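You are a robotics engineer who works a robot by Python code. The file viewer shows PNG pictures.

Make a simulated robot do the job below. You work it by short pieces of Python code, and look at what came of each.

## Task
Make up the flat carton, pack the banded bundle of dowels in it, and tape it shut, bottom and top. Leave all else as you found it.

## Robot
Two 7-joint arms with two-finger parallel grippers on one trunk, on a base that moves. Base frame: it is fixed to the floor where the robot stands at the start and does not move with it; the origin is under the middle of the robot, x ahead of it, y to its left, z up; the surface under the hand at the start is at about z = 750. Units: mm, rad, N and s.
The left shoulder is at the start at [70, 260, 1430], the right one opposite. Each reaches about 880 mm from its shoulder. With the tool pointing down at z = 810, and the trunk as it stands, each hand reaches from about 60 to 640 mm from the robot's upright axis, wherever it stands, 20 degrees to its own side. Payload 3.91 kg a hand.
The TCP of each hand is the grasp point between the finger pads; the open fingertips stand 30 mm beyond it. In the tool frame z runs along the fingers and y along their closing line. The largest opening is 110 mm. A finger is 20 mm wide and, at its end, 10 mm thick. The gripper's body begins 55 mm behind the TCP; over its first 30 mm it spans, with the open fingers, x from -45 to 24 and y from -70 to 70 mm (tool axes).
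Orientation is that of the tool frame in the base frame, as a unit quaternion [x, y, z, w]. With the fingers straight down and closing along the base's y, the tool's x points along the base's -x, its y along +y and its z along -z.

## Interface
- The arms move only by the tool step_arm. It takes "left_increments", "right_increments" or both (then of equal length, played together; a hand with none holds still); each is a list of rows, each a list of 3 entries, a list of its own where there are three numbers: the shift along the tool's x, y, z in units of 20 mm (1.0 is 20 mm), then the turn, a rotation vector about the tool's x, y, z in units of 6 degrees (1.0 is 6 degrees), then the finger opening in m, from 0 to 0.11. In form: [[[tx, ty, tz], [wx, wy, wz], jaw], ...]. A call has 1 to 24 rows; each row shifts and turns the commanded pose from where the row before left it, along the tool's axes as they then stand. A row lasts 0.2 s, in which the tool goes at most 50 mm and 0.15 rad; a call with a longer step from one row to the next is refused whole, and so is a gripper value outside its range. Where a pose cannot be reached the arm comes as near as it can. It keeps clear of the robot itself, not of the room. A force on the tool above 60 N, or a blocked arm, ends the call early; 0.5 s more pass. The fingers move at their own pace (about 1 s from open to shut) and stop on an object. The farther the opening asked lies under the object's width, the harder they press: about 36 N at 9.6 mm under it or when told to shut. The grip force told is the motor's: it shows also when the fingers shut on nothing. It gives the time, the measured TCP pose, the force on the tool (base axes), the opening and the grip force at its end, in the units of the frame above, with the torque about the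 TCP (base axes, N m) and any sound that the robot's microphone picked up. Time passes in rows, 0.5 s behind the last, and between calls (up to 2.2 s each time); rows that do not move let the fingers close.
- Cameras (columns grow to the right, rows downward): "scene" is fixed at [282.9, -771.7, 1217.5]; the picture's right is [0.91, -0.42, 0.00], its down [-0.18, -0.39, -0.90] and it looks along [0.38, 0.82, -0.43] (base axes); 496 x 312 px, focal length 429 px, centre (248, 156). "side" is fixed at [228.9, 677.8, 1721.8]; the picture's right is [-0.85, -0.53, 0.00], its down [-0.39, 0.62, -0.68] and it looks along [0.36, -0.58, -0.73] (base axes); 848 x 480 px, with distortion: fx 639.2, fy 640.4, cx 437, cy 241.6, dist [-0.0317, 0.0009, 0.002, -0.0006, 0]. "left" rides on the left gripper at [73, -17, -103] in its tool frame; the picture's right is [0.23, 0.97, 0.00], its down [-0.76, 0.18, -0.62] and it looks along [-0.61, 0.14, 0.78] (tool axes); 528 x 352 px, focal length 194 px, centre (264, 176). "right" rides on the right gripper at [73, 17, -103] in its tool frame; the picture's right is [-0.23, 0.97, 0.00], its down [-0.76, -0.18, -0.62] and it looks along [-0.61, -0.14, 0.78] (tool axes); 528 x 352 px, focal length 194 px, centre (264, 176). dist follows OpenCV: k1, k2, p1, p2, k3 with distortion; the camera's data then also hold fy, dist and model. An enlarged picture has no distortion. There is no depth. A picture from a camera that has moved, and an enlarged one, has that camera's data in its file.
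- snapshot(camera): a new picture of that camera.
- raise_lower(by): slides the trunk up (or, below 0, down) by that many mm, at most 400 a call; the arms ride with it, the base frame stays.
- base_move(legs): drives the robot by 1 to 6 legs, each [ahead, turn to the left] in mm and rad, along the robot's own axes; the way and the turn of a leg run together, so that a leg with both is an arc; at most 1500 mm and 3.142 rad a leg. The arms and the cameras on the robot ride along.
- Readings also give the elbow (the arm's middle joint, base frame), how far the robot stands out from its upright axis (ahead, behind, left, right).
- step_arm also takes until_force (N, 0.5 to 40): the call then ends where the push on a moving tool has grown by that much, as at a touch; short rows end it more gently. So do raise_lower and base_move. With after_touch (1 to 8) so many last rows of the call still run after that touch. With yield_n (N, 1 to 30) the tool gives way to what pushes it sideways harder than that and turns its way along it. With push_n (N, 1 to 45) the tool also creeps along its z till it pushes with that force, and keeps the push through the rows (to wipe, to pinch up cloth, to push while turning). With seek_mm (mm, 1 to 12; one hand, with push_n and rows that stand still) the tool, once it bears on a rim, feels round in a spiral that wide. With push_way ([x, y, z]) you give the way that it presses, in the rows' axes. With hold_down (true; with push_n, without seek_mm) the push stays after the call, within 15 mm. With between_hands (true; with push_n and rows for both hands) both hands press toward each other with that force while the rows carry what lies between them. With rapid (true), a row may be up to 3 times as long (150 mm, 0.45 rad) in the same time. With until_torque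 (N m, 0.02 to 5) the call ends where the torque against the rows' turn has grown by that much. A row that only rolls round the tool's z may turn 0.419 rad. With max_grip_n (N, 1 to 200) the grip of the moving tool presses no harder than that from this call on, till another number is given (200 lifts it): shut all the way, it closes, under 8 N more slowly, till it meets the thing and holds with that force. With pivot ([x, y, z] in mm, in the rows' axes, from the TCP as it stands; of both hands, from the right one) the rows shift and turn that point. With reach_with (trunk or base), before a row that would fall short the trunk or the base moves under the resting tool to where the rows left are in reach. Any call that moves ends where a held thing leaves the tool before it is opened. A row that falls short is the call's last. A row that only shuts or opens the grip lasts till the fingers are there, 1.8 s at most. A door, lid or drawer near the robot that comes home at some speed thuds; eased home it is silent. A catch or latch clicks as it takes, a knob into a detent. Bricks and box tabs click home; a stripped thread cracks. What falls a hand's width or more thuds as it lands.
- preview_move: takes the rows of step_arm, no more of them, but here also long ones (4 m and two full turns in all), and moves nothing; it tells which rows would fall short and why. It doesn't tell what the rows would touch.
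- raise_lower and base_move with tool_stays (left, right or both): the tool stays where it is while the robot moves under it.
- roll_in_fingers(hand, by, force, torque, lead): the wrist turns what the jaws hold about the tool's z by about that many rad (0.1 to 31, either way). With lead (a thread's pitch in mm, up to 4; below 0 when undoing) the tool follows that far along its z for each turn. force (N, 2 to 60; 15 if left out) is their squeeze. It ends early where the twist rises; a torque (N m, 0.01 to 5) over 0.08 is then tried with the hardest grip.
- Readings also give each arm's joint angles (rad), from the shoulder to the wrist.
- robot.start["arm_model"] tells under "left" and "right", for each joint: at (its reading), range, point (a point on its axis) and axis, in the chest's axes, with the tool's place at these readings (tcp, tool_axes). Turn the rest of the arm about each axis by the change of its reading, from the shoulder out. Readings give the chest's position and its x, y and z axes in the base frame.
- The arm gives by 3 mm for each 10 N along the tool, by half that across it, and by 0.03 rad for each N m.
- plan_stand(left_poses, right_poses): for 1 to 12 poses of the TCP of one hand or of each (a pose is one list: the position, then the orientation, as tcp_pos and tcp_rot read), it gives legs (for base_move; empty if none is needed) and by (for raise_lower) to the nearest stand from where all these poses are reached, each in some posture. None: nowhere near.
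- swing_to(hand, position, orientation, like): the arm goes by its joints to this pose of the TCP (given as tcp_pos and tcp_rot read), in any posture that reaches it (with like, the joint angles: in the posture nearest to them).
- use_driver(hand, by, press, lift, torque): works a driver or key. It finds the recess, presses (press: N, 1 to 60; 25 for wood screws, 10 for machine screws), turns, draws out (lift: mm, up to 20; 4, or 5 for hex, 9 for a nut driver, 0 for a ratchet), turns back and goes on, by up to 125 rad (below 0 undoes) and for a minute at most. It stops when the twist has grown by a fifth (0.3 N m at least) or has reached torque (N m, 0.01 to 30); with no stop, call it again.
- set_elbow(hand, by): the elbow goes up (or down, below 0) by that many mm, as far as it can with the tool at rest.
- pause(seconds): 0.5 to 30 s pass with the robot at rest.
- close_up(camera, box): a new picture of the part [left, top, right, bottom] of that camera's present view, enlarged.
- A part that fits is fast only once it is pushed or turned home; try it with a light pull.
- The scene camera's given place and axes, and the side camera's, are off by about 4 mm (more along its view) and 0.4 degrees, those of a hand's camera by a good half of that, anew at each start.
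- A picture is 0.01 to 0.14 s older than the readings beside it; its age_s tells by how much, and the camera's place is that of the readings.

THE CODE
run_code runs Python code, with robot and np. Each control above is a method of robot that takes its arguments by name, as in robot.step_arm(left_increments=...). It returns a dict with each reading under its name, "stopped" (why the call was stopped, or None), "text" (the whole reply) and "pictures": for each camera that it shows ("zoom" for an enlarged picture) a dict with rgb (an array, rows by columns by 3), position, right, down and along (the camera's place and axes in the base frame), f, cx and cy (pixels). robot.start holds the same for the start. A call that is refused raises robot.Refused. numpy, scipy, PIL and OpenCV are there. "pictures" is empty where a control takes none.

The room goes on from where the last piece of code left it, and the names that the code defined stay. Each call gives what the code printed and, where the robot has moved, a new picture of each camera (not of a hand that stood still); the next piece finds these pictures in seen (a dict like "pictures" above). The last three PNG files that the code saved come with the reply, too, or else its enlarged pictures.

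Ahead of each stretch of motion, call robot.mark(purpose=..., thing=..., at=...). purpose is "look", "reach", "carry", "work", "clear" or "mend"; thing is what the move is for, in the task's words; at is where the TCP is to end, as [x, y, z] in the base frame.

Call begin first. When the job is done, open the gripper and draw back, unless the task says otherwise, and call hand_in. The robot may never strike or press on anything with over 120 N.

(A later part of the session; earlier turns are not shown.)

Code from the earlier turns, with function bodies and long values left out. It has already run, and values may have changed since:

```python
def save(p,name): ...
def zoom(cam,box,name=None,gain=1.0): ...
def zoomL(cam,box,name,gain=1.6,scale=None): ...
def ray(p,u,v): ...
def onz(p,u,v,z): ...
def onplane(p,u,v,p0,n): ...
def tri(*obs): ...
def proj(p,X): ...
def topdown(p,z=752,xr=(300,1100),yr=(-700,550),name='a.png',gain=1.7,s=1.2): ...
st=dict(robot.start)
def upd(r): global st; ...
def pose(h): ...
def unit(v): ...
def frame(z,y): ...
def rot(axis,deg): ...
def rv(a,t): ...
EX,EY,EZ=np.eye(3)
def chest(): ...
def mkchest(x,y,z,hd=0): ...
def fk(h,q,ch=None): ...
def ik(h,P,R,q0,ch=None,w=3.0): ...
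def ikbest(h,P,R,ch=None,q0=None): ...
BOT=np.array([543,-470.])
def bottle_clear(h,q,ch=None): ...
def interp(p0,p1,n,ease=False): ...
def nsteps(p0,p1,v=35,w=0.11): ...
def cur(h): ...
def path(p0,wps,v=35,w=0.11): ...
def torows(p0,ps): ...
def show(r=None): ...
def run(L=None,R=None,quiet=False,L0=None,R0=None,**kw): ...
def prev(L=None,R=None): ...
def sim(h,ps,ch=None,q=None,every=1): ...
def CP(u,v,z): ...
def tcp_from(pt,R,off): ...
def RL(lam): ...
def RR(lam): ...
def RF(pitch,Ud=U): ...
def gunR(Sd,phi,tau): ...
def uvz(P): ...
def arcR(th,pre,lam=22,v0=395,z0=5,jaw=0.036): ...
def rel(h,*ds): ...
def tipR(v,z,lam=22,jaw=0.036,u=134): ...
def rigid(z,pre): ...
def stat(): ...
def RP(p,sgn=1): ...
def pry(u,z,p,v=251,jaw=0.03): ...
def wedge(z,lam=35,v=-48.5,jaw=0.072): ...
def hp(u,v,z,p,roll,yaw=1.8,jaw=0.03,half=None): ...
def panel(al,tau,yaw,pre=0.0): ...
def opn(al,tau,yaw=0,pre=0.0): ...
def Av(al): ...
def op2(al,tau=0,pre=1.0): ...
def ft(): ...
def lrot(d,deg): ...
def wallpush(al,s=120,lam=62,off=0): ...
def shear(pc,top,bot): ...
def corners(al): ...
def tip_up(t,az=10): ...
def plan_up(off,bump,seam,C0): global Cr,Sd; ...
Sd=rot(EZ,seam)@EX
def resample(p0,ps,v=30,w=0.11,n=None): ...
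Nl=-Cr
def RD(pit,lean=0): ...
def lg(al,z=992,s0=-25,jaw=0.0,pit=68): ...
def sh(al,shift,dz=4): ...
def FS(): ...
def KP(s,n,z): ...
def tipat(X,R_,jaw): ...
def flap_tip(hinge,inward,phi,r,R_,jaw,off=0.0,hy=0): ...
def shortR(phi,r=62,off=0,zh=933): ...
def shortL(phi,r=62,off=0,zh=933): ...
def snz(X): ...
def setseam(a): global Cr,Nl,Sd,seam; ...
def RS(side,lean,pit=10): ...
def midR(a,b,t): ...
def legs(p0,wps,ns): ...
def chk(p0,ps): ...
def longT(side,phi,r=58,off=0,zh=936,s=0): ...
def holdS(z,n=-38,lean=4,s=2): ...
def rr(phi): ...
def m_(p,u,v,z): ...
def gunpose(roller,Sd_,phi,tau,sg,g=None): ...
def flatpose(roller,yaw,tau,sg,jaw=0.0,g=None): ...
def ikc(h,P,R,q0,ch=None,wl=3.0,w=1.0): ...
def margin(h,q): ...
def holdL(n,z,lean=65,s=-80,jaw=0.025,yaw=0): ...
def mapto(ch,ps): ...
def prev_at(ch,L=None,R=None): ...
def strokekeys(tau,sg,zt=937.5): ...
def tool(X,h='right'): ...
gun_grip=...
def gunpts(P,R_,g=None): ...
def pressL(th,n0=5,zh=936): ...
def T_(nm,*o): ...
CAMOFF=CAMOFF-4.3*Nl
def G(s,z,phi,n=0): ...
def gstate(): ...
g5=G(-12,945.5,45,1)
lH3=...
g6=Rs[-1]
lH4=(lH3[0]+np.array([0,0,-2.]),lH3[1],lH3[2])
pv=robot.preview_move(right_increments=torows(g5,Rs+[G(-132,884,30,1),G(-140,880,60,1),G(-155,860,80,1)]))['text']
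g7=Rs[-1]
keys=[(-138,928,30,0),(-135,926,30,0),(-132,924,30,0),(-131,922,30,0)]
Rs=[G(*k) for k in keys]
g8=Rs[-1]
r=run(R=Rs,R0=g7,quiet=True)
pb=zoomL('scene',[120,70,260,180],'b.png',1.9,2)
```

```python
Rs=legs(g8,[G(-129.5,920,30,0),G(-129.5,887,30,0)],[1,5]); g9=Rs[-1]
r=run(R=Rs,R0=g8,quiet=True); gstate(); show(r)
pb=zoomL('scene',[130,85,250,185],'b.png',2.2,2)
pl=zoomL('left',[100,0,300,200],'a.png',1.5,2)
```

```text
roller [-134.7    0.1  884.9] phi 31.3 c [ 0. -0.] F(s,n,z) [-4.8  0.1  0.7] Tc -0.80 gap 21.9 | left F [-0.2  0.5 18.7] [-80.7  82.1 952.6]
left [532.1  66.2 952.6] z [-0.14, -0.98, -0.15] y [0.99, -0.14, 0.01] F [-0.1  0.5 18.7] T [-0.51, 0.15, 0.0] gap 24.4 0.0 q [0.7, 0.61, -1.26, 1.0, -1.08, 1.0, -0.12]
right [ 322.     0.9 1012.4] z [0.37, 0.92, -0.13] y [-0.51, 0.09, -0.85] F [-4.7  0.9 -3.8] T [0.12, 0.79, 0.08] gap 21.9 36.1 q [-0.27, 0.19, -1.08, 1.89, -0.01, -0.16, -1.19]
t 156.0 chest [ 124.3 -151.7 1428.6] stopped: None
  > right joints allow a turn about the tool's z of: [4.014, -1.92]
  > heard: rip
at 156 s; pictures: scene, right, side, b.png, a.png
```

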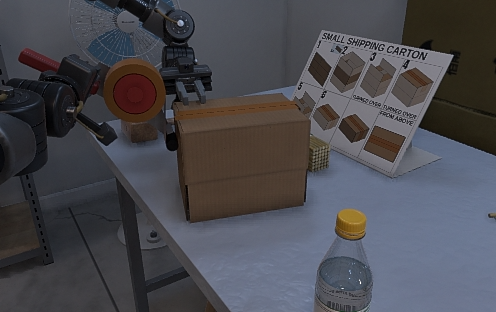

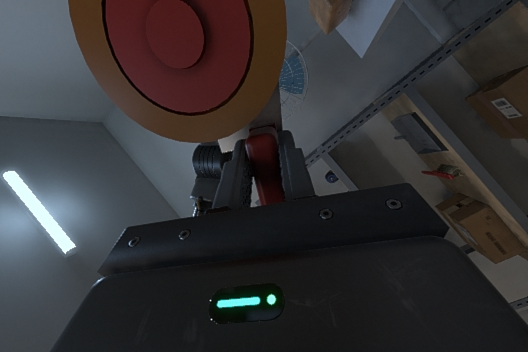

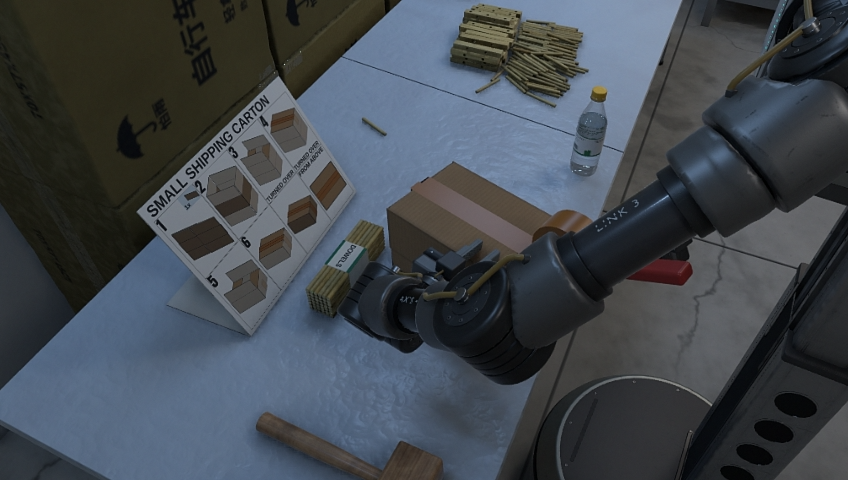

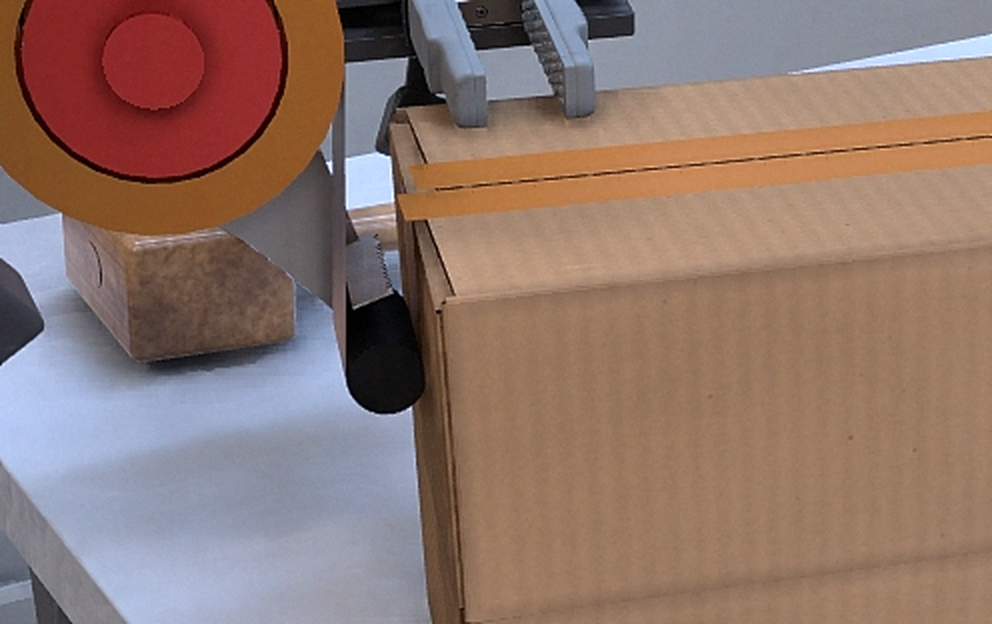

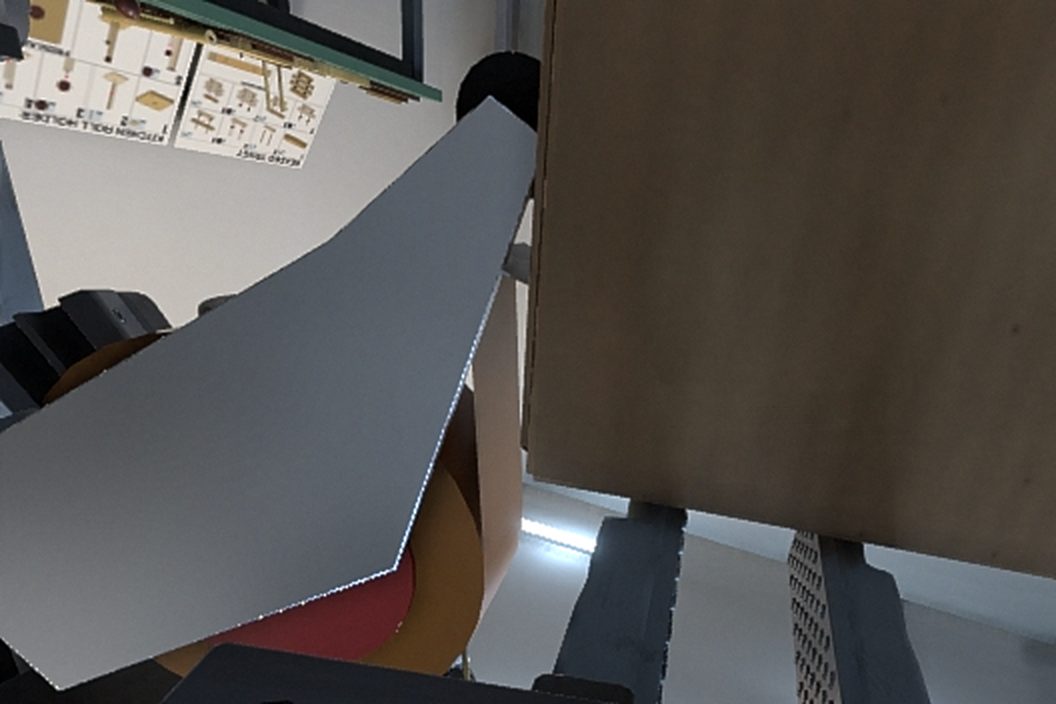

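```python
def cutG(phi,z,pen=4,wall=-122.2,n=0):
    f=np.radians(phi); return G(wall-max(12.5,-12*np.cos(f)+28*np.sin(f))+pen,z,phi,n)
Rs=[cutG(p,z) for p,z in [(33,886),(37,884.5),(41,883),(45,882),(48,881),(51,880),(54,879.5),(57,879),(60,878.5)]]; chk(g9,Rs); g10=Rs[-1]
robot.mark(purpose='work',thing='tape (cut it)',at=g10[0].tolist())
r=run(R=Rs,R0=g9,quiet=True); gstate(); show(r)
pb=zoomL('scene',[130,85,250,185],'b.png',2.2,2)
pl=zoomL('left',[100,0,300,200],'a.png',1.5,2)
```

```text
max step 13 mm 0.070 rad
roller [-142.6   -0.2  880.6] phi 60.9 c [ 0. -0.] F(s,n,z) [-7.2 -0.8  4.4] Tc -0.83 gap 21.9 | left F [-0.6  0.8 18.4] [-79.7  81.  952.9]
left [532.9  64.9 952.9] z [-0.13, -0.98, -0.15] y [0.99, -0.14, 0.01] F [-0.5  0.9 18.4] T [-0.56, 0.18, -0.01] gap 24.6 0.0 q [0.7, 0.61, -1.26, 1.0, -1.08, 1.0, -0.12]
right [ 394.9  -11.1 1061.9] z [0.28, 0.93, -0.22] y [-0.86, 0.14, -0.49] F [-7.2  0.4 -0.1] T [0.02, 0.84, -0.04] gap 21.9 35.8 q [-0.06, 0.21, -0.95, 2.05, -0.3, -0.47, -0.37]
t 158.2 chest [ 124.7 -153.  1428.2] stopped: None
  > right joints allow a turn about the tool's z of: [3.491, -2.793]
  > heard: snap
at 158 s; pictures: scene, right, side, b.png, a.png
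```

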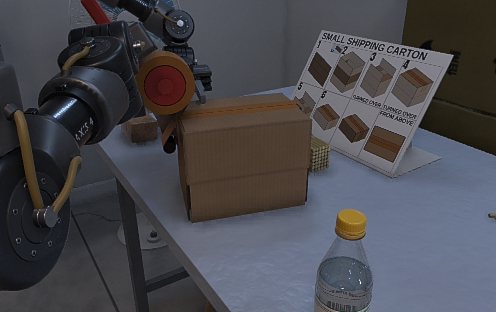

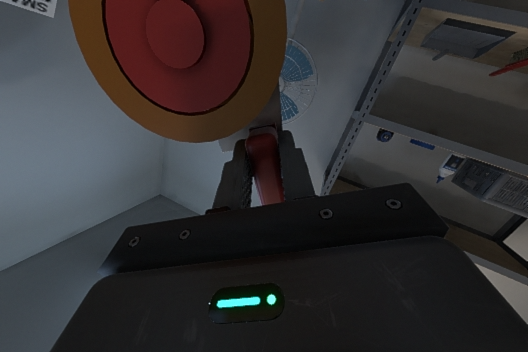

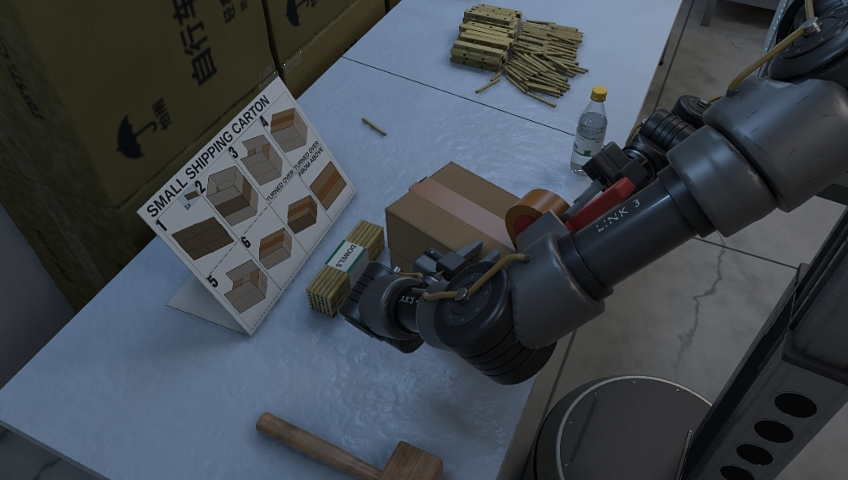

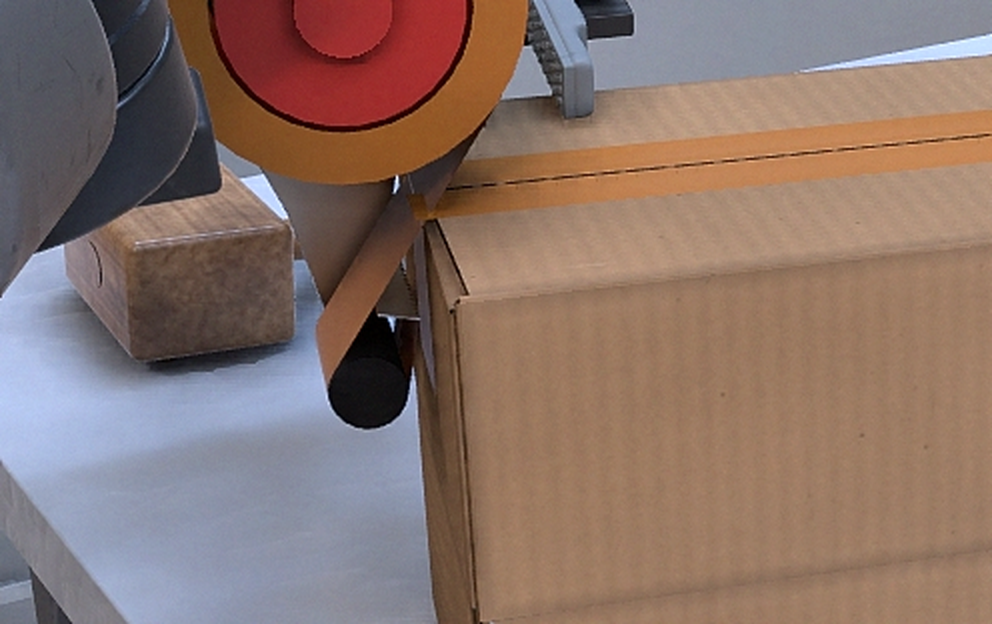

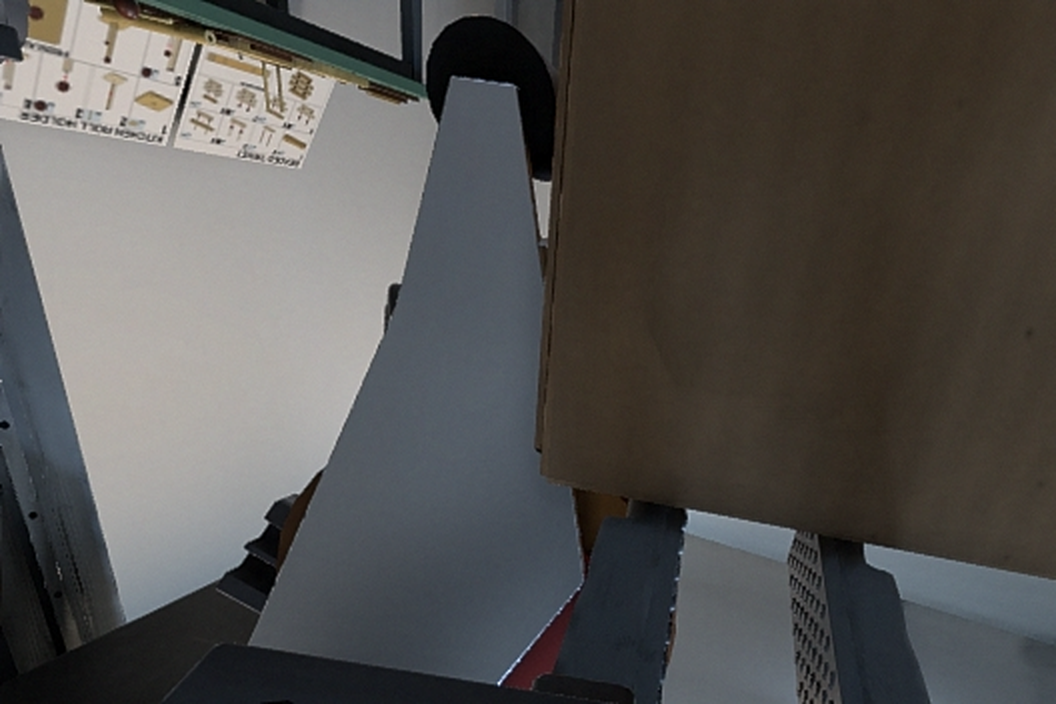

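```python
GA=-186.5; GB=33.
def boxd(X,r=0):
    s,n,z=snz(X); d=np.maximum(np.abs([s,n,z-844])-np.array([124,90,96]),0); return np.linalg.norm(d)-r
def botd(X,r=0):
    zs=np.linspace(760,950,20); rs=np.interp(zs,[750,890,940,960],[34,34,18,18]); return (np.linalg.norm(np.c_[np.tile(BOT,(20,1)),zs]-X,axis=1)-rs).min()-r
def gunclear(ps):
    for i,p in enumerate(ps):
        g=gunpts(*p[:2]); cam=p[0]+p[1]@np.array([80,17,-112])
        pts=[(g['roller']-30*g['c'],13),(g['roller']+26*g['c'],13),(g['blade']-26*g['c'],2),(g['blade']+26*g['c'],2),(g['tail'],20),(cam,25)]+[(g['roll']+54*(np.cos(t)*g['a']+np.sin(t)*g['b'])+k*g['c'],2) for t in np.arange(0,6.28,.4) for k in(-30,25)]
        print(i,np.round(g['roller']),'box %.0f bottle %.0f table %.0f'%(min(boxd(*x) for x in pts),min(botd(*x) for x in pts),min(x[0][2]-x[1]-750 for x in pts)))
a17=rot(EZ,17.1)@EX
Ghome=(gun_grip[0]+1.5*a17,gun_grip[1],0.)
cr=cur('right'); B1=G(-172,886,56,-6); B2=G(-180,925,55,-90)
wp=[B1,B2,(np.array([450,-225,1110.]),midR(B2[1],Ghome[1],0.25),0.),(np.array([620,-320,1050.]),midR(B2[1],Ghome[1],0.62),0.),(np.array([722,-425,985.]),midR(B2[1],Ghome[1],0.92),0.),(Ghome[0]+[0,0,150],Ghome[1],0.)]
Rret=resample(cr,legs(cr,wp,[3,5,6,8,6,4]),v=32,w=0.11); print(len(Rret)); gunclear(Rret[::2])
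qr=sim('right',Rret,every=3)
c0,Rc0=chest()
for dz in (-120,-180):
    print(dz); sim('right',[Ghome],(c0+[0,0,dz],Rc0),qr)
def flipT(side,psi,C,half=87.5,tilt=15,jaw=0.06,N_=None):
    N_=Nl if N_ is None else N_; S_=np.cross(N_,EZ); l=np.radians(90-tilt*np.cos(np.radians(psi)))
    R_=rot(-N_,psi)@frame(-side*N_*np.sin(l)-EZ*np.cos(l),side*S_)
    return tipat(np.array(C)+side*N_*(half+7*abs(np.cos(l))),R_,jaw)
for dz in (-120,-180):
  ch=(c0+[0,0,dz],Rc0)
  for h,side in (('left',1),('right',-1)):
    q=np.array([0.6,0.6,-1.1,1.2,-0.8,0.7,0.])
    for psi,z in [(-15,862),(15,950),(75,960),(135,950),(165,900),(165,826)]:
        P,R_,_=flipT(side,psi,KP(0,0,z)); q,e=ikc(h,P,R_,q,ch); print(dz,h,psi,z,'e%.0f m%.2f b%.0f'%(e,margin(h,q),bottle_clear(h,q,ch)),np.round(q,2).tolist(),np.round(fk(h,q,ch)[2][3]))
```

```text
25
0 [438.  -5. 885.] box 19 bottle 341 table 122
1 [416. -47. 906.] box 34 bottle 327 table 143
2 [ 420. -103.  928.] box 26 bottle 291 table 164
3 [ 475. -160.  940.] box 18 bottle 229 table 173
4 [ 531. -215.  954.] box 64 bottle 182 table 183
5 [ 589. -262.  965.] box 103 bottle 156 table 190
6 [ 654. -294.  965.] box 125 bottle 149 table 186
7 [ 717. -321.  967.] box 127 bottle 164 table 184
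8 [ 778. -344.  969.] box 129 bottle 178 table 183
9 [ 827. -370.  967.] box 135 bottle 117 table 178
10 [ 870. -394.  963.] box 156 bottle 63 table 172
11 [ 909. -415.  958.] box 193 bottle 42 table 165
12 [ 923. -447.  931.] box 239 bottle 48 table 138
r 0 [ 363.9   -9.4 1060. ] err 0.0 [-0.16, 0.2, -0.98, 2.08, -0.21, -0.47, -0.55] elb [ 173.  -461.  1054.4] bottle 280
r 3 [ 328.   -77.  1090.9] err 0.0 [-0.28, 0.38, -0.97, 2.31, -0.18, -0.49, -0.6] elb [ 138.3 -528.7 1076. ] bottle 290
r 6 [ 377.8 -147.3 1102.4] err 0.0 [0.01, 0.64, -0.94, 2.44, -0.38, -0.55, -0.27] elb [ 248.7 -610.7 1109.5] bottle 223
r 9 [ 441.1 -215.5 1109.1] err 0.0 [0.35, 0.86, -0.92, 2.43, -0.64, -0.39, -0.0] elb [ 338.6 -670.2 1184.9] bottle 164
r 12 [ 512.9 -260.2 1087.8] err 0.0 [0.61, 0.89, -0.94, 2.24, -0.9, -0.22, -0.08] elb [ 392.9 -673.3 1226.1] bottle 144
r 15 [ 586. -301. 1062.] err 0.0 [0.81, 0.83, -1.02, 1.98, -1.11, -0.15, -0.35] elb [ 439.  -655.1 1251. ] bottle 108
r 18 [ 649.  -349.8 1031.5] err 0.0 [0.94, 0.78, -1.12, 1.71, -1.21, -0.2, -0.69] elb [ 470.3 -636.6 1270.1] bottle 108
r 21 [ 703.1 -405.5  997. ] err 0.0 [1.02, 0.74, -1.24, 1.47, -1.19, -0.3, -1.07] elb [ 488.6 -621.9 1280.8] bottle 124
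r 24 [ 735.  -470.6  947. ] err 0.0 [1.01, 0.73, -1.36, 1.28, -1.01, -0.38, -1.45] elb [ 486.3 -620.6 1274.7] bottle 117
-120
r 0 [ 735.  -470.6  797. ] err 0.0 [0.98, 0.7, -1.38, 1.2, -0.93, -0.37, -1.51] elb [ 485.6 -610.2 1140.2] bottle 73
-180
r 0 [ 735.  -470.6  797. ] err 0.0 [1.05, 0.76, -1.34, 1.35, -1.08, -0.39, -1.39] elb [ 487.6 -628.8 1109.4] bottle 73
-120 left -15 862 e0 m0.67 b539 [1.06, 0.51, -1.83, 0.8, -0.7, 1.33, 0.48] [ 463.  290. 1134.]
-120 left 15 950 e0 m0.81 b545 [1.03, 0.8, -1.5, 1.32, -0.65, 0.98, 0.24] [ 406.  378. 1165.]
-120 left 75 960 e0 m0.78 b545 [0.97, 0.77, -1.53, 1.22, -0.41, 1.23, -0.69] [ 403.  367. 1143.]
-120 left 135 950 e0 m0.63 b544 [1.19, 0.66, -1.93, 1.1, -0.22, 1.38, -1.64] [ 453.  338. 1181.]
-120 left 165 900 e0 m0.55 b540 [1.16, 0.65, -2.01, 1.09, -0.09, 1.25, -2.12] [ 450.  335. 1170.]
-120 left 165 826 e0 m0.53 b539 [0.98, 0.48, -2.03, 0.71, 0.13, 1.41, -2.03] [ 449.  280. 1104.]
-120 right -15 862 e0 m0.87 b-19 [0.42, 0.49, -0.93, 1.54, -0.6, 0.23, 0.72] [ 382. -554. 1002.]
-120 right 15 950 e0 m0.61 b22 [0.42, 0.58, -0.91, 1.9, -0.48, -0.06, 0.41] [ 378. -585. 1016.]
-120 right 75 960 e0 m0.71 b8 [0.4, 0.59, -1.0, 1.8, -0.25, 0.21, -0.7] [ 368. -586. 1012.]
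-120 right 135 950 e0 m0.79 b3 [0.64, 0.63, -1.21, 1.72, -0.34, 0.32, -1.64] [ 428. -592. 1057.]
-120 right 165 900 e0 m0.82 b-7 [0.69, 0.63, -1.4, 1.69, -0.2, 0.22, -2.14] [ 437. -590. 1063.]
-120 right 165 826 e0 m0.81 b-24 [0.67, 0.54, -1.53, 1.44, -0.07, 0.37, -2.19] [ 437. -561. 1044.]
-180 left -15 862 e0 m0.61 b539 [1.11, 0.64, -1.66, 1.04, -0.85, 1.18, 0.5] [ 451.  331. 1104.]
-180 left 15 950 e0 m0.78 b545 [1.08, 0.88, -1.41, 1.47, -0.69, 0.93, 0.35] [ 395.  398. 1128.]
-180 left 75 960 e0 m0.87 b545 [1.0, 0.85, -1.42, 1.39, -0.46, 1.14, -0.6] [ 390.  391. 1105.]
-180 left 135 950 e0 m0.70 b544 [1.27, 0.74, -1.83, 1.26, -0.4, 1.31, -1.67] [ 444.  364. 1153.]
-180 left 165 900 e0 m0.66 b540 [1.25, 0.74, -1.91, 1.27, -0.31, 1.17, -2.18] [ 441.  364. 1146.]
-180 left 165 826 e0 m0.58 b539 [1.13, 0.62, -1.99, 1.03, -0.14, 1.27, -2.18] [ 451.  327. 1099.]
-180 right -15 862 e0 m0.78 b-28 [0.47, 0.55, -0.91, 1.73, -0.6, 0.12, 0.87] [ 392. -573.  958.]
-180 right 15 950 e0 m0.47 b7 [0.51, 0.62, -0.89, 2.05, -0.53, -0.16, 0.58] [ 400. -594.  976.]
-180 right 75 960 e0 m0.55 b-2 [0.44, 0.62, -0.94, 1.97, -0.31, 0.08, -0.59] [ 379. -596.  964.]
-180 right 135 950 e0 m0.64 b-13 [0.67, 0.66, -1.1, 1.87, -0.42, 0.22, -1.53] [ 433. -603. 1009.]
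-180 right 165 900 e0 m0.66 b-23 [0.7, 0.67, -1.26, 1.85, -0.33, 0.11, -2.07] [ 437. -604. 1014.]
-180 right 165 826 e0 m0.83 b-36 [0.68, 0.61, -1.4, 1.65, -0.19, 0.24, -2.17] [ 435. -585.  997.]
at 158 s; pictures: none, as the robot has not moved
```

```python
robot.mark(purpose='carry',thing='tape gun',at=Ghome[0].tolist())
B1=G(-172,886,56,-6)
r=run(R=interp(g10,B1,3),R0=g10,quiet=True); gstate(); show(r)
pb=zoomL('scene',[130,85,250,185],'b.png',2.2,2)
pl=zoomL('left',[100,0,300,200],'a.png',1.5,1)
c0,Rc0=chest(); ch=(c0+[0,0,-85],Rc0)
for h,side,tl in (('left',1,25),('right',-1,35)):
    q=np.array([0.6,0.6,-1.1,1.2,-0.8,0.7,0.])
    for psi,z in [(-10,862),(15,960),(45,1000),(90,1015),(135,1000),(160,940),(170,826)]:
        P,R_,_=flipT(side,psi,KP(0,0,z),tilt=tl); q,e=ikc(h,P,R_,q,ch); print(h,psi,z,'e%.0f m%.2f b%.0f'%(e,margin(h,q),bottle_clear(h,q,ch)),np.round(q,2).tolist(),np.round(fk(h,q,ch)[2][3]))
```

```text
roller [-170.1   -7.4  888.6] phi 56.3 c [ 0. -0.] F(s,n,z) [0.1 0.6 0. ] Tc -0.21 gap 21.9 | left F [ 0.4 -0.  19.2] [-79.5  81.4 952.6]
left [533.2  65.3 952.6] z [-0.13, -0.98, -0.15] y [0.99, -0.14, 0.01] F [ 0.4 -0.1 19.2] T [-0.51, 0.17, 0.01] gap 24.5 0.0 q [0.7, 0.61, -1.26, 1.0, -1.08, 1.0, -0.12]
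right [ 351.3  -11.2 1062. ] z [0.3, 0.93, -0.21] y [-0.82, 0.14, -0.56] F [ 0.2  0.6 -4.5] T [-0.05, 0.22, 0.0] gap 21.9 35.9 q [-0.2, 0.21, -1.0, 2.09, -0.18, -0.46, -0.62]
t 159.5 chest [ 126.2 -152.7 1428.4] stopped: None
  > right joints allow a turn about the tool's z of: [3.665, -2.443]
left -10 862 e0 m0.65 b535 [1.07, 0.49, -1.81, 0.81, -0.81, 1.14, 0.31] [ 468.  284. 1170.]
left 15 960 e0 m0.77 b545 [1.02, 0.83, -1.47, 1.41, -0.7, 0.77, 0.24] [ 401.  385. 1202.]
left 45 1000 e0 m0.93 b553 [0.88, 0.9, -1.31, 1.5, -0.54, 0.82, -0.16] [ 364.  402. 1185.]
left 90 1015 e0 m0.72 b553 [1.03, 0.76, -1.58, 1.21, -0.43, 1.29, -0.95] [ 416.  365. 1191.]
left 135 1000 e0 m0.55 b552 [1.31, 0.62, -2.01, 1.12, -0.39, 1.38, -1.76] [ 473.  331. 1247.]
left 160 940 e0 m0.53 b541 [1.27, 0.62, -2.04, 1.14, -0.39, 1.16, -2.23] [ 469.  330. 1236.]
left 170 826 e0 m0.44 b535 [1.04, 0.47, -2.13, 0.77, -0.06, 1.24, -2.28] [ 462.  277. 1154.]
right -10 862 e0 m0.76 b29 [0.6, 0.49, -1.1, 1.59, -0.71, -0.07, 0.8] [ 431. -548. 1066.]
right 15 960 e0 m0.50 b82 [0.6, 0.58, -1.07, 2.01, -0.6, -0.48, 0.64] [ 424. -578. 1077.]
right 45 1000 e0 m0.42 b82 [0.37, 0.59, -0.99, 2.09, -0.24, -0.43, -0.13] [ 362. -587. 1044.]
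right 90 1015 e0 m0.70 b31 [0.47, 0.62, -1.05, 1.82, -0.26, 0.26, -0.9] [ 389. -593. 1062.]
right 135 1000 e0 m0.80 b97 [0.85, 0.62, -1.28, 1.71, -0.57, 0.34, -1.54] [ 478. -585. 1136.]
right 160 940 e0 m0.77 b92 [0.88, 0.59, -1.39, 1.74, -0.58, 0.06, -1.91] [ 485. -576. 1138.]
right 170 826 e0 m0.78 b23 [0.79, 0.51, -1.56, 1.5, -0.35, 0.06, -2.22] [ 469. -547. 1100.]
at 160 s; pictures: scene, right, side, b.png, a.png
```

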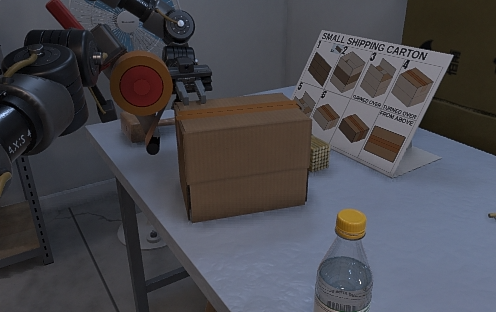

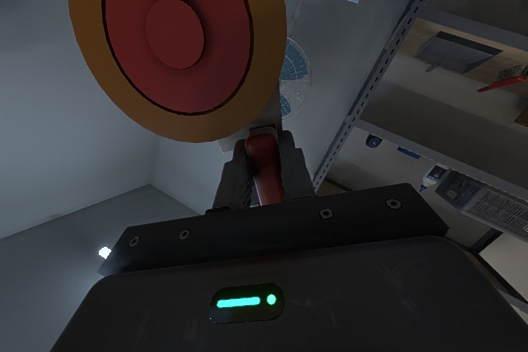

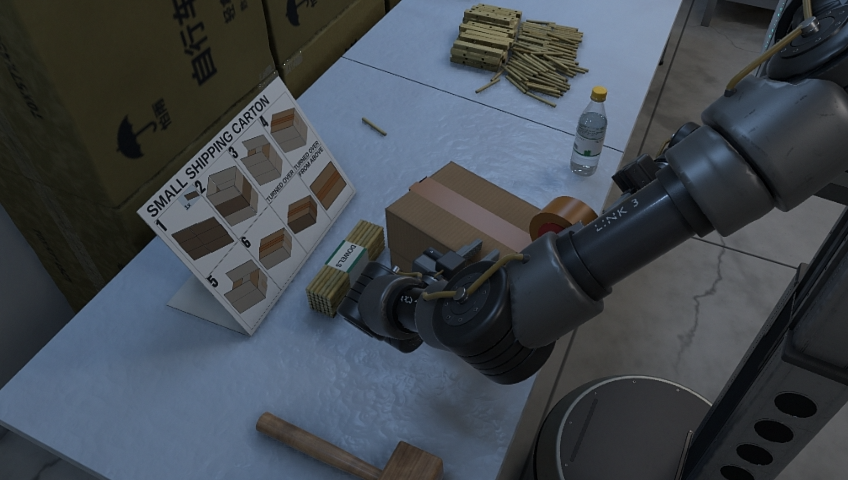

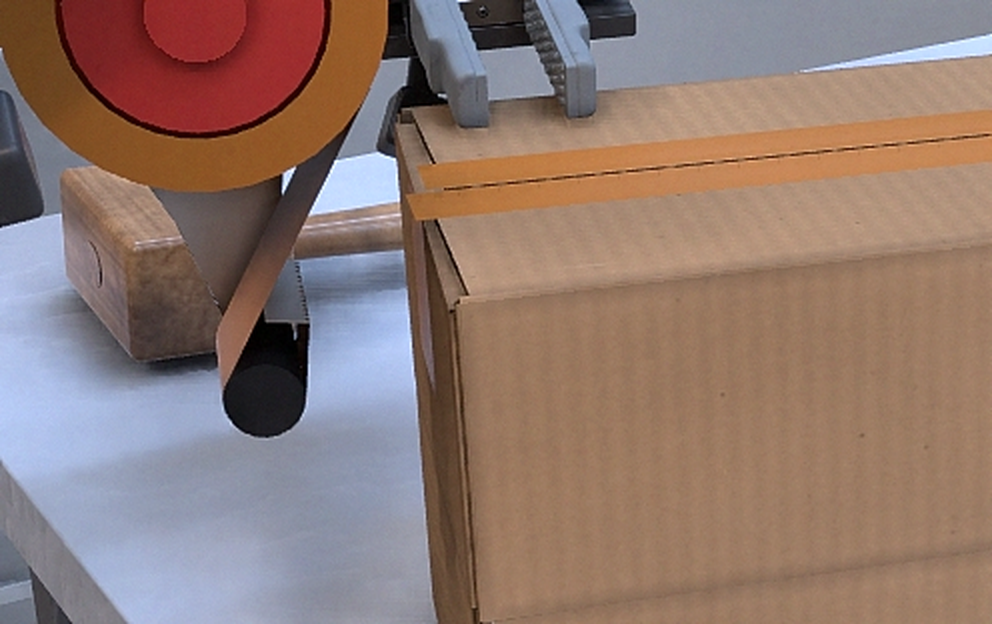

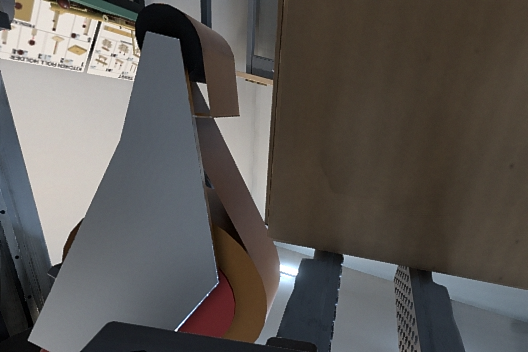

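```python
cr=cur('right'); B2=G(-182,928,52,-95)
wp=[B2,(np.array([450,-228,1105.]),midR(B2[1],Ghome[1],0.25),0.),(np.array([625,-315,1055.]),midR(B2[1],Ghome[1],0.6),0.),(np.array([738,-420,995.]),midR(B2[1],Ghome[1],0.9),0.),(Ghome[0]+[3,0,130],Ghome[1],0.)]
Rret=resample(cr,legs(cr,wp,[5,6,8,6,4]),n=24); chk(cr,Rret); gunclear(Rret[1::3])
cl=cur('left'); Lf0=flipT(1,-10,KP(3,0,862+85),half=87.5+24,tilt=25)
Lps=legs(cl,[(cl[0]+[0,0,14],cl[1],cl[2]),(cl[0]+np.array([0,0,22])+Nl*45+Sd*35,midR(cl[1],Lf0[1],0.5),0.06),Lf0],[3,6,6])
pv=robot.preview_move(right_increments=torows(cr,Rret),left_increments=torows(cl,Lps+[Lps[-1]]*9))['text']; print(pv)
if 'every row' in pv:
    r=run(L=Lps,R=Rret)
    print('bottle',bottle_clear('right',np.array(st['right_joint angles'])))
    pa=zoomL('side',[370,80,650,350],'a.png',1.7,2)
    pb=zoomL('scene',[150,20,420,240],'b.png',1.7,3)
```

```text
max step 31 mm 0.111 rad
0 [412. -61. 914.] box 36 bottle 322 table 151
1 [ 455. -143.  937.] box 4 bottle 251 table 171
2 [ 538. -221.  956.] box 69 bottle 177 table 185
3 [ 632. -281.  966.] box 116 bottle 147 table 189
4 [ 733. -322.  971.] box 128 bottle 170 table 188
5 [ 824. -359.  973.] box 136 bottle 139 table 185
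6 [ 897. -399.  969.] box 171 bottle 67 table 177
7 [ 926. -435.  931.] box 223 bottle 47 table 138
every row is in reach
left [625.  111.6 953.4] z [-0.23, -0.87, -0.43] y [0.97, -0.16, -0.18] F [-0.1  0.5 -0.3] T [0.02, 0.01, -0.02] gap 59.6 0.0 q [1.08, 0.39, -1.9, 0.53, -1.01, 1.29, 0.08]
right [ 738.1 -470.6  928.9] z [0.24, 0.07, -0.97] y [0.3, -0.95, 0.01] F [ 0.1 -0.1 -4.1] T [-0.17, 0.2, 0.0] gap 21.9 36.1 q [0.98, 0.71, -1.35, 1.22, -0.97, -0.38, -1.5]
t 165.5 chest [ 127.4 -150.9 1427.9] stopped: None
  > left joints allow a turn about the tool's z of: [4.887, -2.967]
  > right joints allow a turn about the tool's z of: [6.283, -2.094]
bottle 112.66162334437189
at 166 s; pictures: scene, right, left, side, a.png, b.png
```

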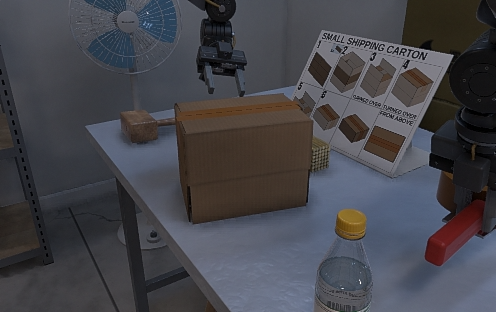

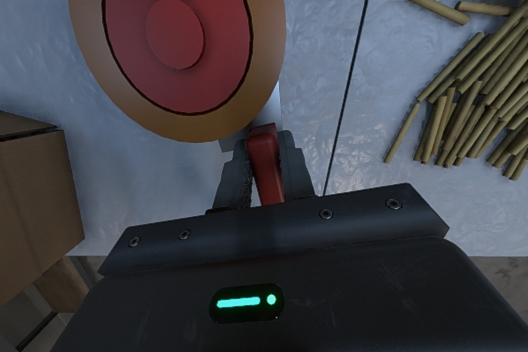

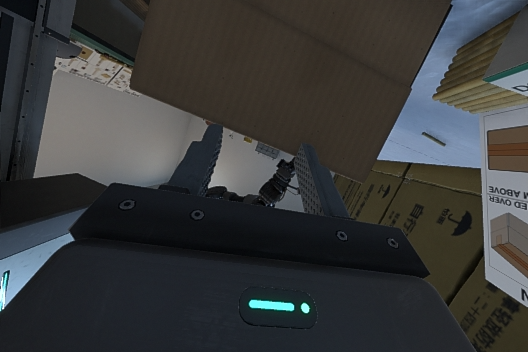

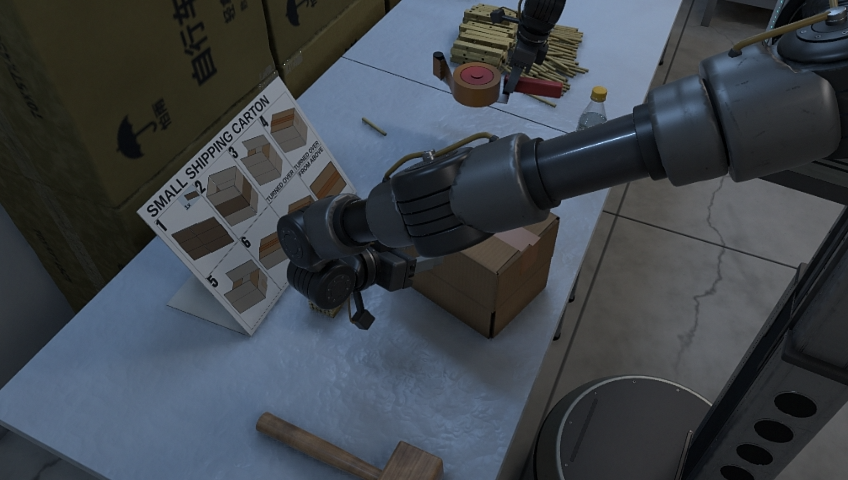

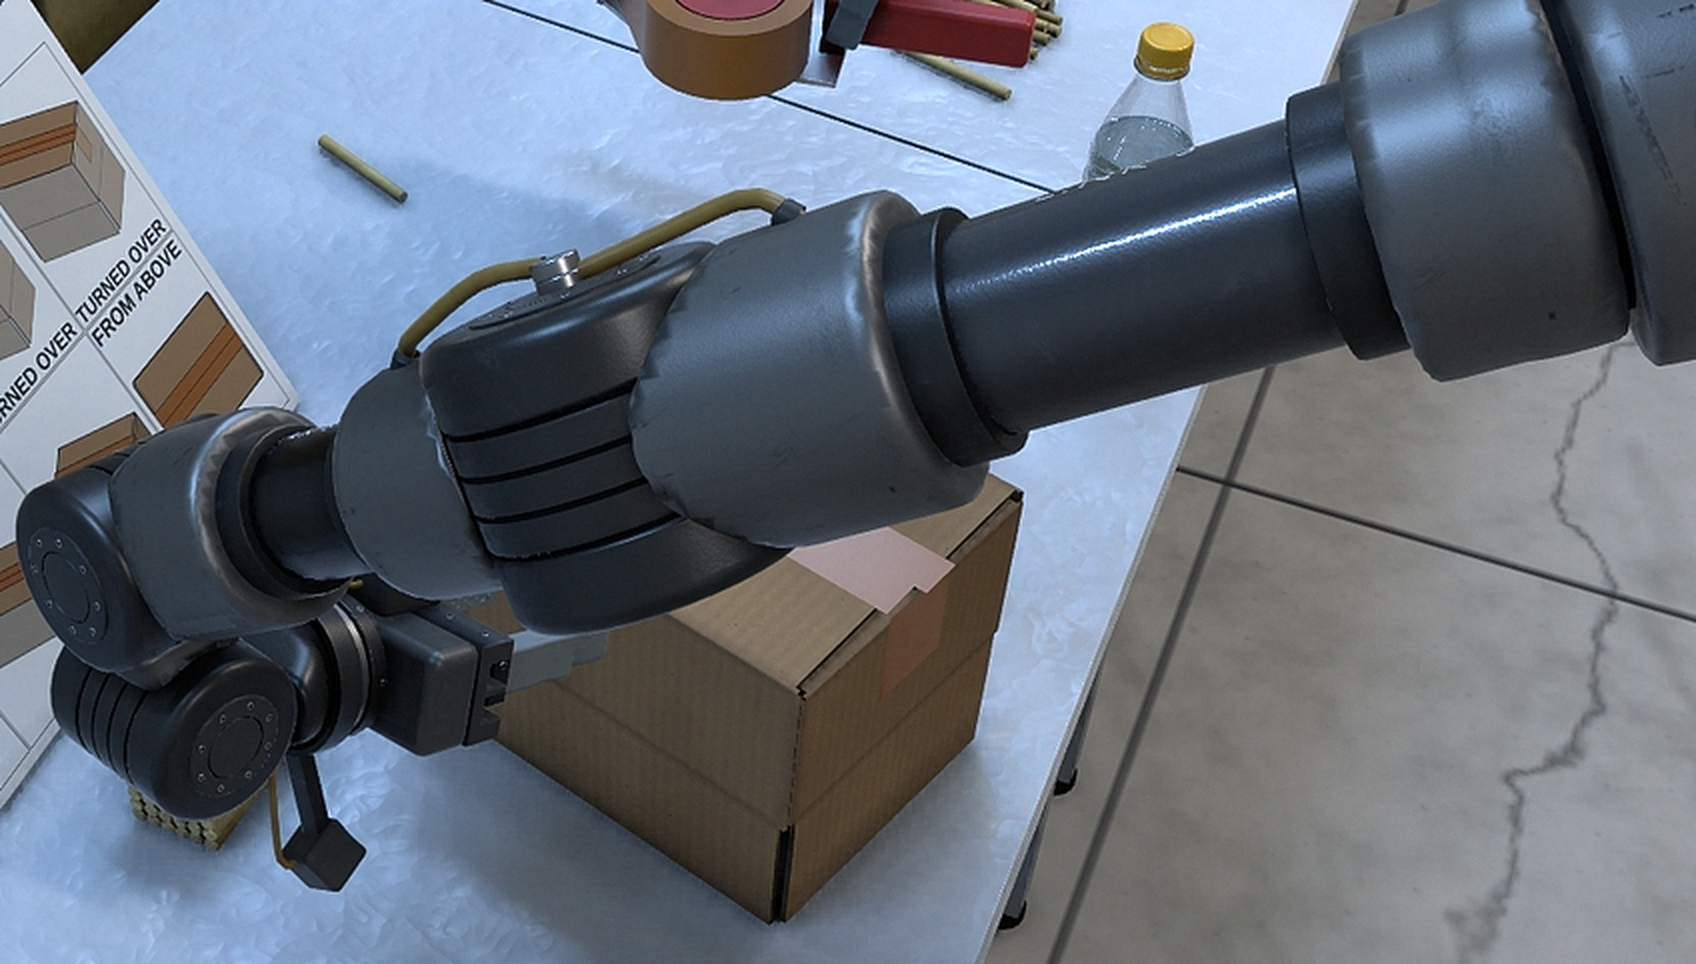

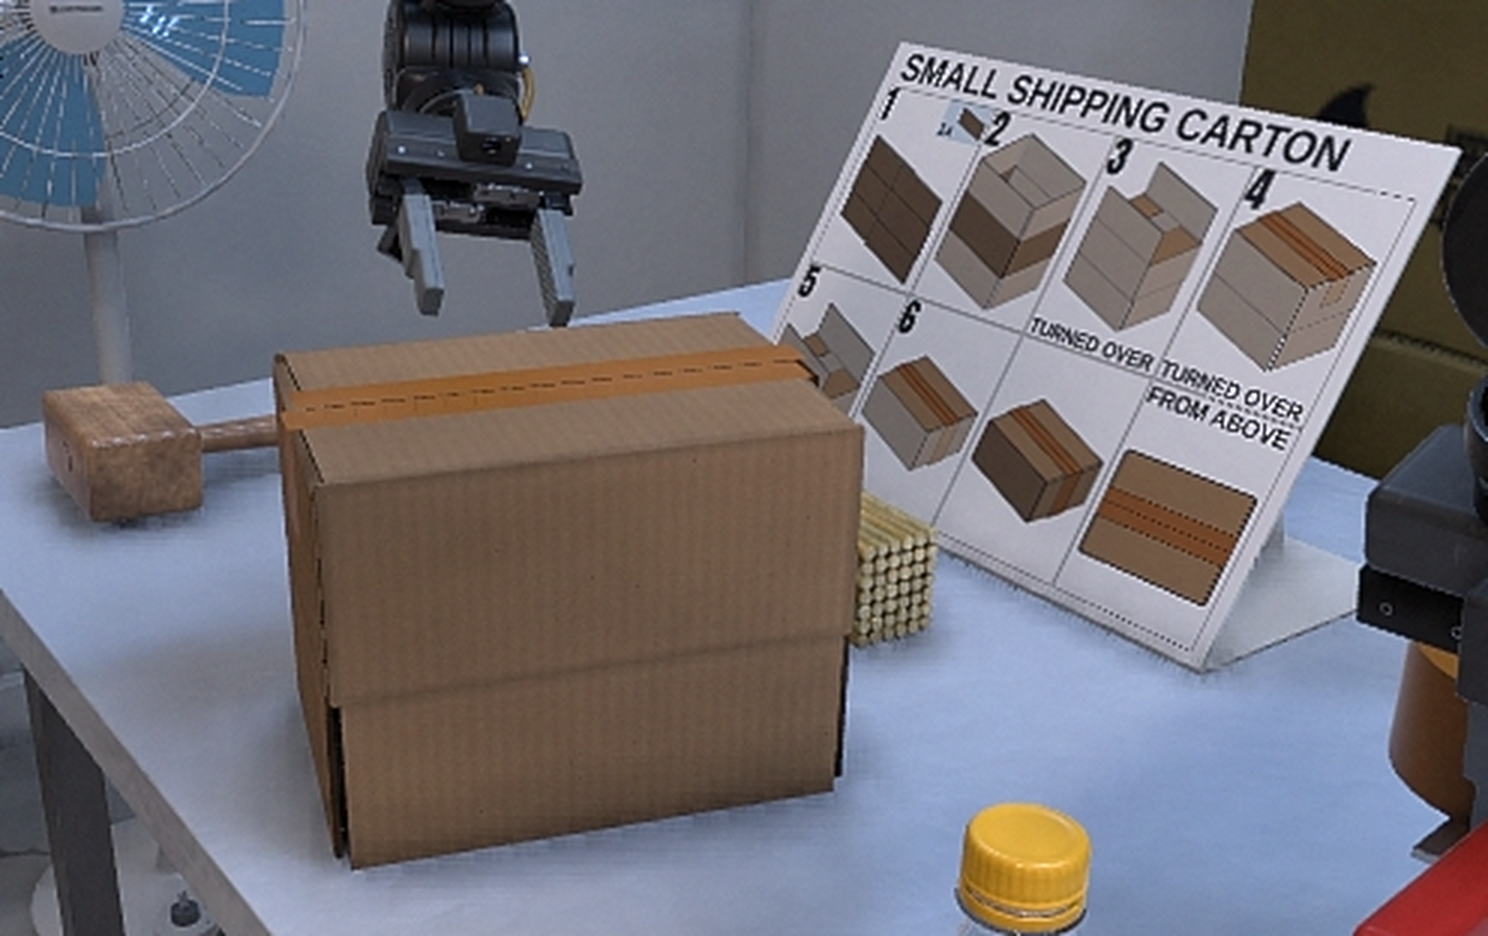

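```python
r=upd(robot.raise_lower(by=-85)); show(r)
cr=cur('right')
r=run(R=interp(cr,(Ghome[0]+[0,0,6],Ghome[1],0.),3),quiet=True)
r=run(R=rel('right',[0,0,-3],[0,0,-6],[0,0,-9]),until_force=3.5)
print(Ghome[0])
pg=zoomL('side',[425,65,565,165],'c.png',1.8,1)
pb2=zoomL('scene',[380,180,496,312],'b.png',1.8,2)
```

```text
left [624.8 110.7 868. ] z [-0.22, -0.87, -0.43] y [0.97, -0.16, -0.18] F [ 0.  -0.3  0. ] T [-0.02, 0.01, 0.01] gap 59.6 0.1 q [1.08, 0.38, -1.91, 0.52, -1.02, 1.3, 0.07]
right [ 737.9 -472.3  845.1] z [0.25, 0.07, -0.97] y [0.3, -0.95, 0.0] F [ 0.4 -0.6 -3.6] T [-0.19, 0.21, 0.03] gap 21.9 36.2 q [1.0, 0.72, -1.38, 1.23, -0.95, -0.37, -1.49]
t 167.2 chest [ 126.8 -152.6 1344.1] stopped: None
left [625.6 113.4 866.2] z [-0.22, -0.87, -0.43] y [0.97, -0.16, -0.18] F [-1.1  0.5  0.1] T [0.01, -0.03, 0.01] gap 59.6 0.0 q [1.07, 0.38, -1.91, 0.52, -1.02, 1.3, 0.07]
right [ 734.2 -469.8  797.3] z [0.24, 0.07, -0.97] y [0.3, -0.95, 0.0] F [-0.2  0.5 -3.9] T [-0.17, 0.21, -0.03] gap 21.9 35.6 q [0.94, 0.66, -1.41, 1.1, -0.85, -0.34, -1.57]
t 169.4 chest [ 128.  -151.9 1344.3] stopped: stopped in row 3 (right hand): the force on the tool changed by as much as was asked; the commanded pose now lies on the row's line, as far along as the tool got
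  > right joints allow a turn about the tool's z of: [6.283, -2.094]
  > stopped in row 3 (right hand): the force on the tool changed by as much as was asked; the commanded pose now lies on the row's line, as far along as the tool got
[ 735.  -470.6  797. ]
at 169 s; pictures: scene, right, left, side, c.png, b.png
```

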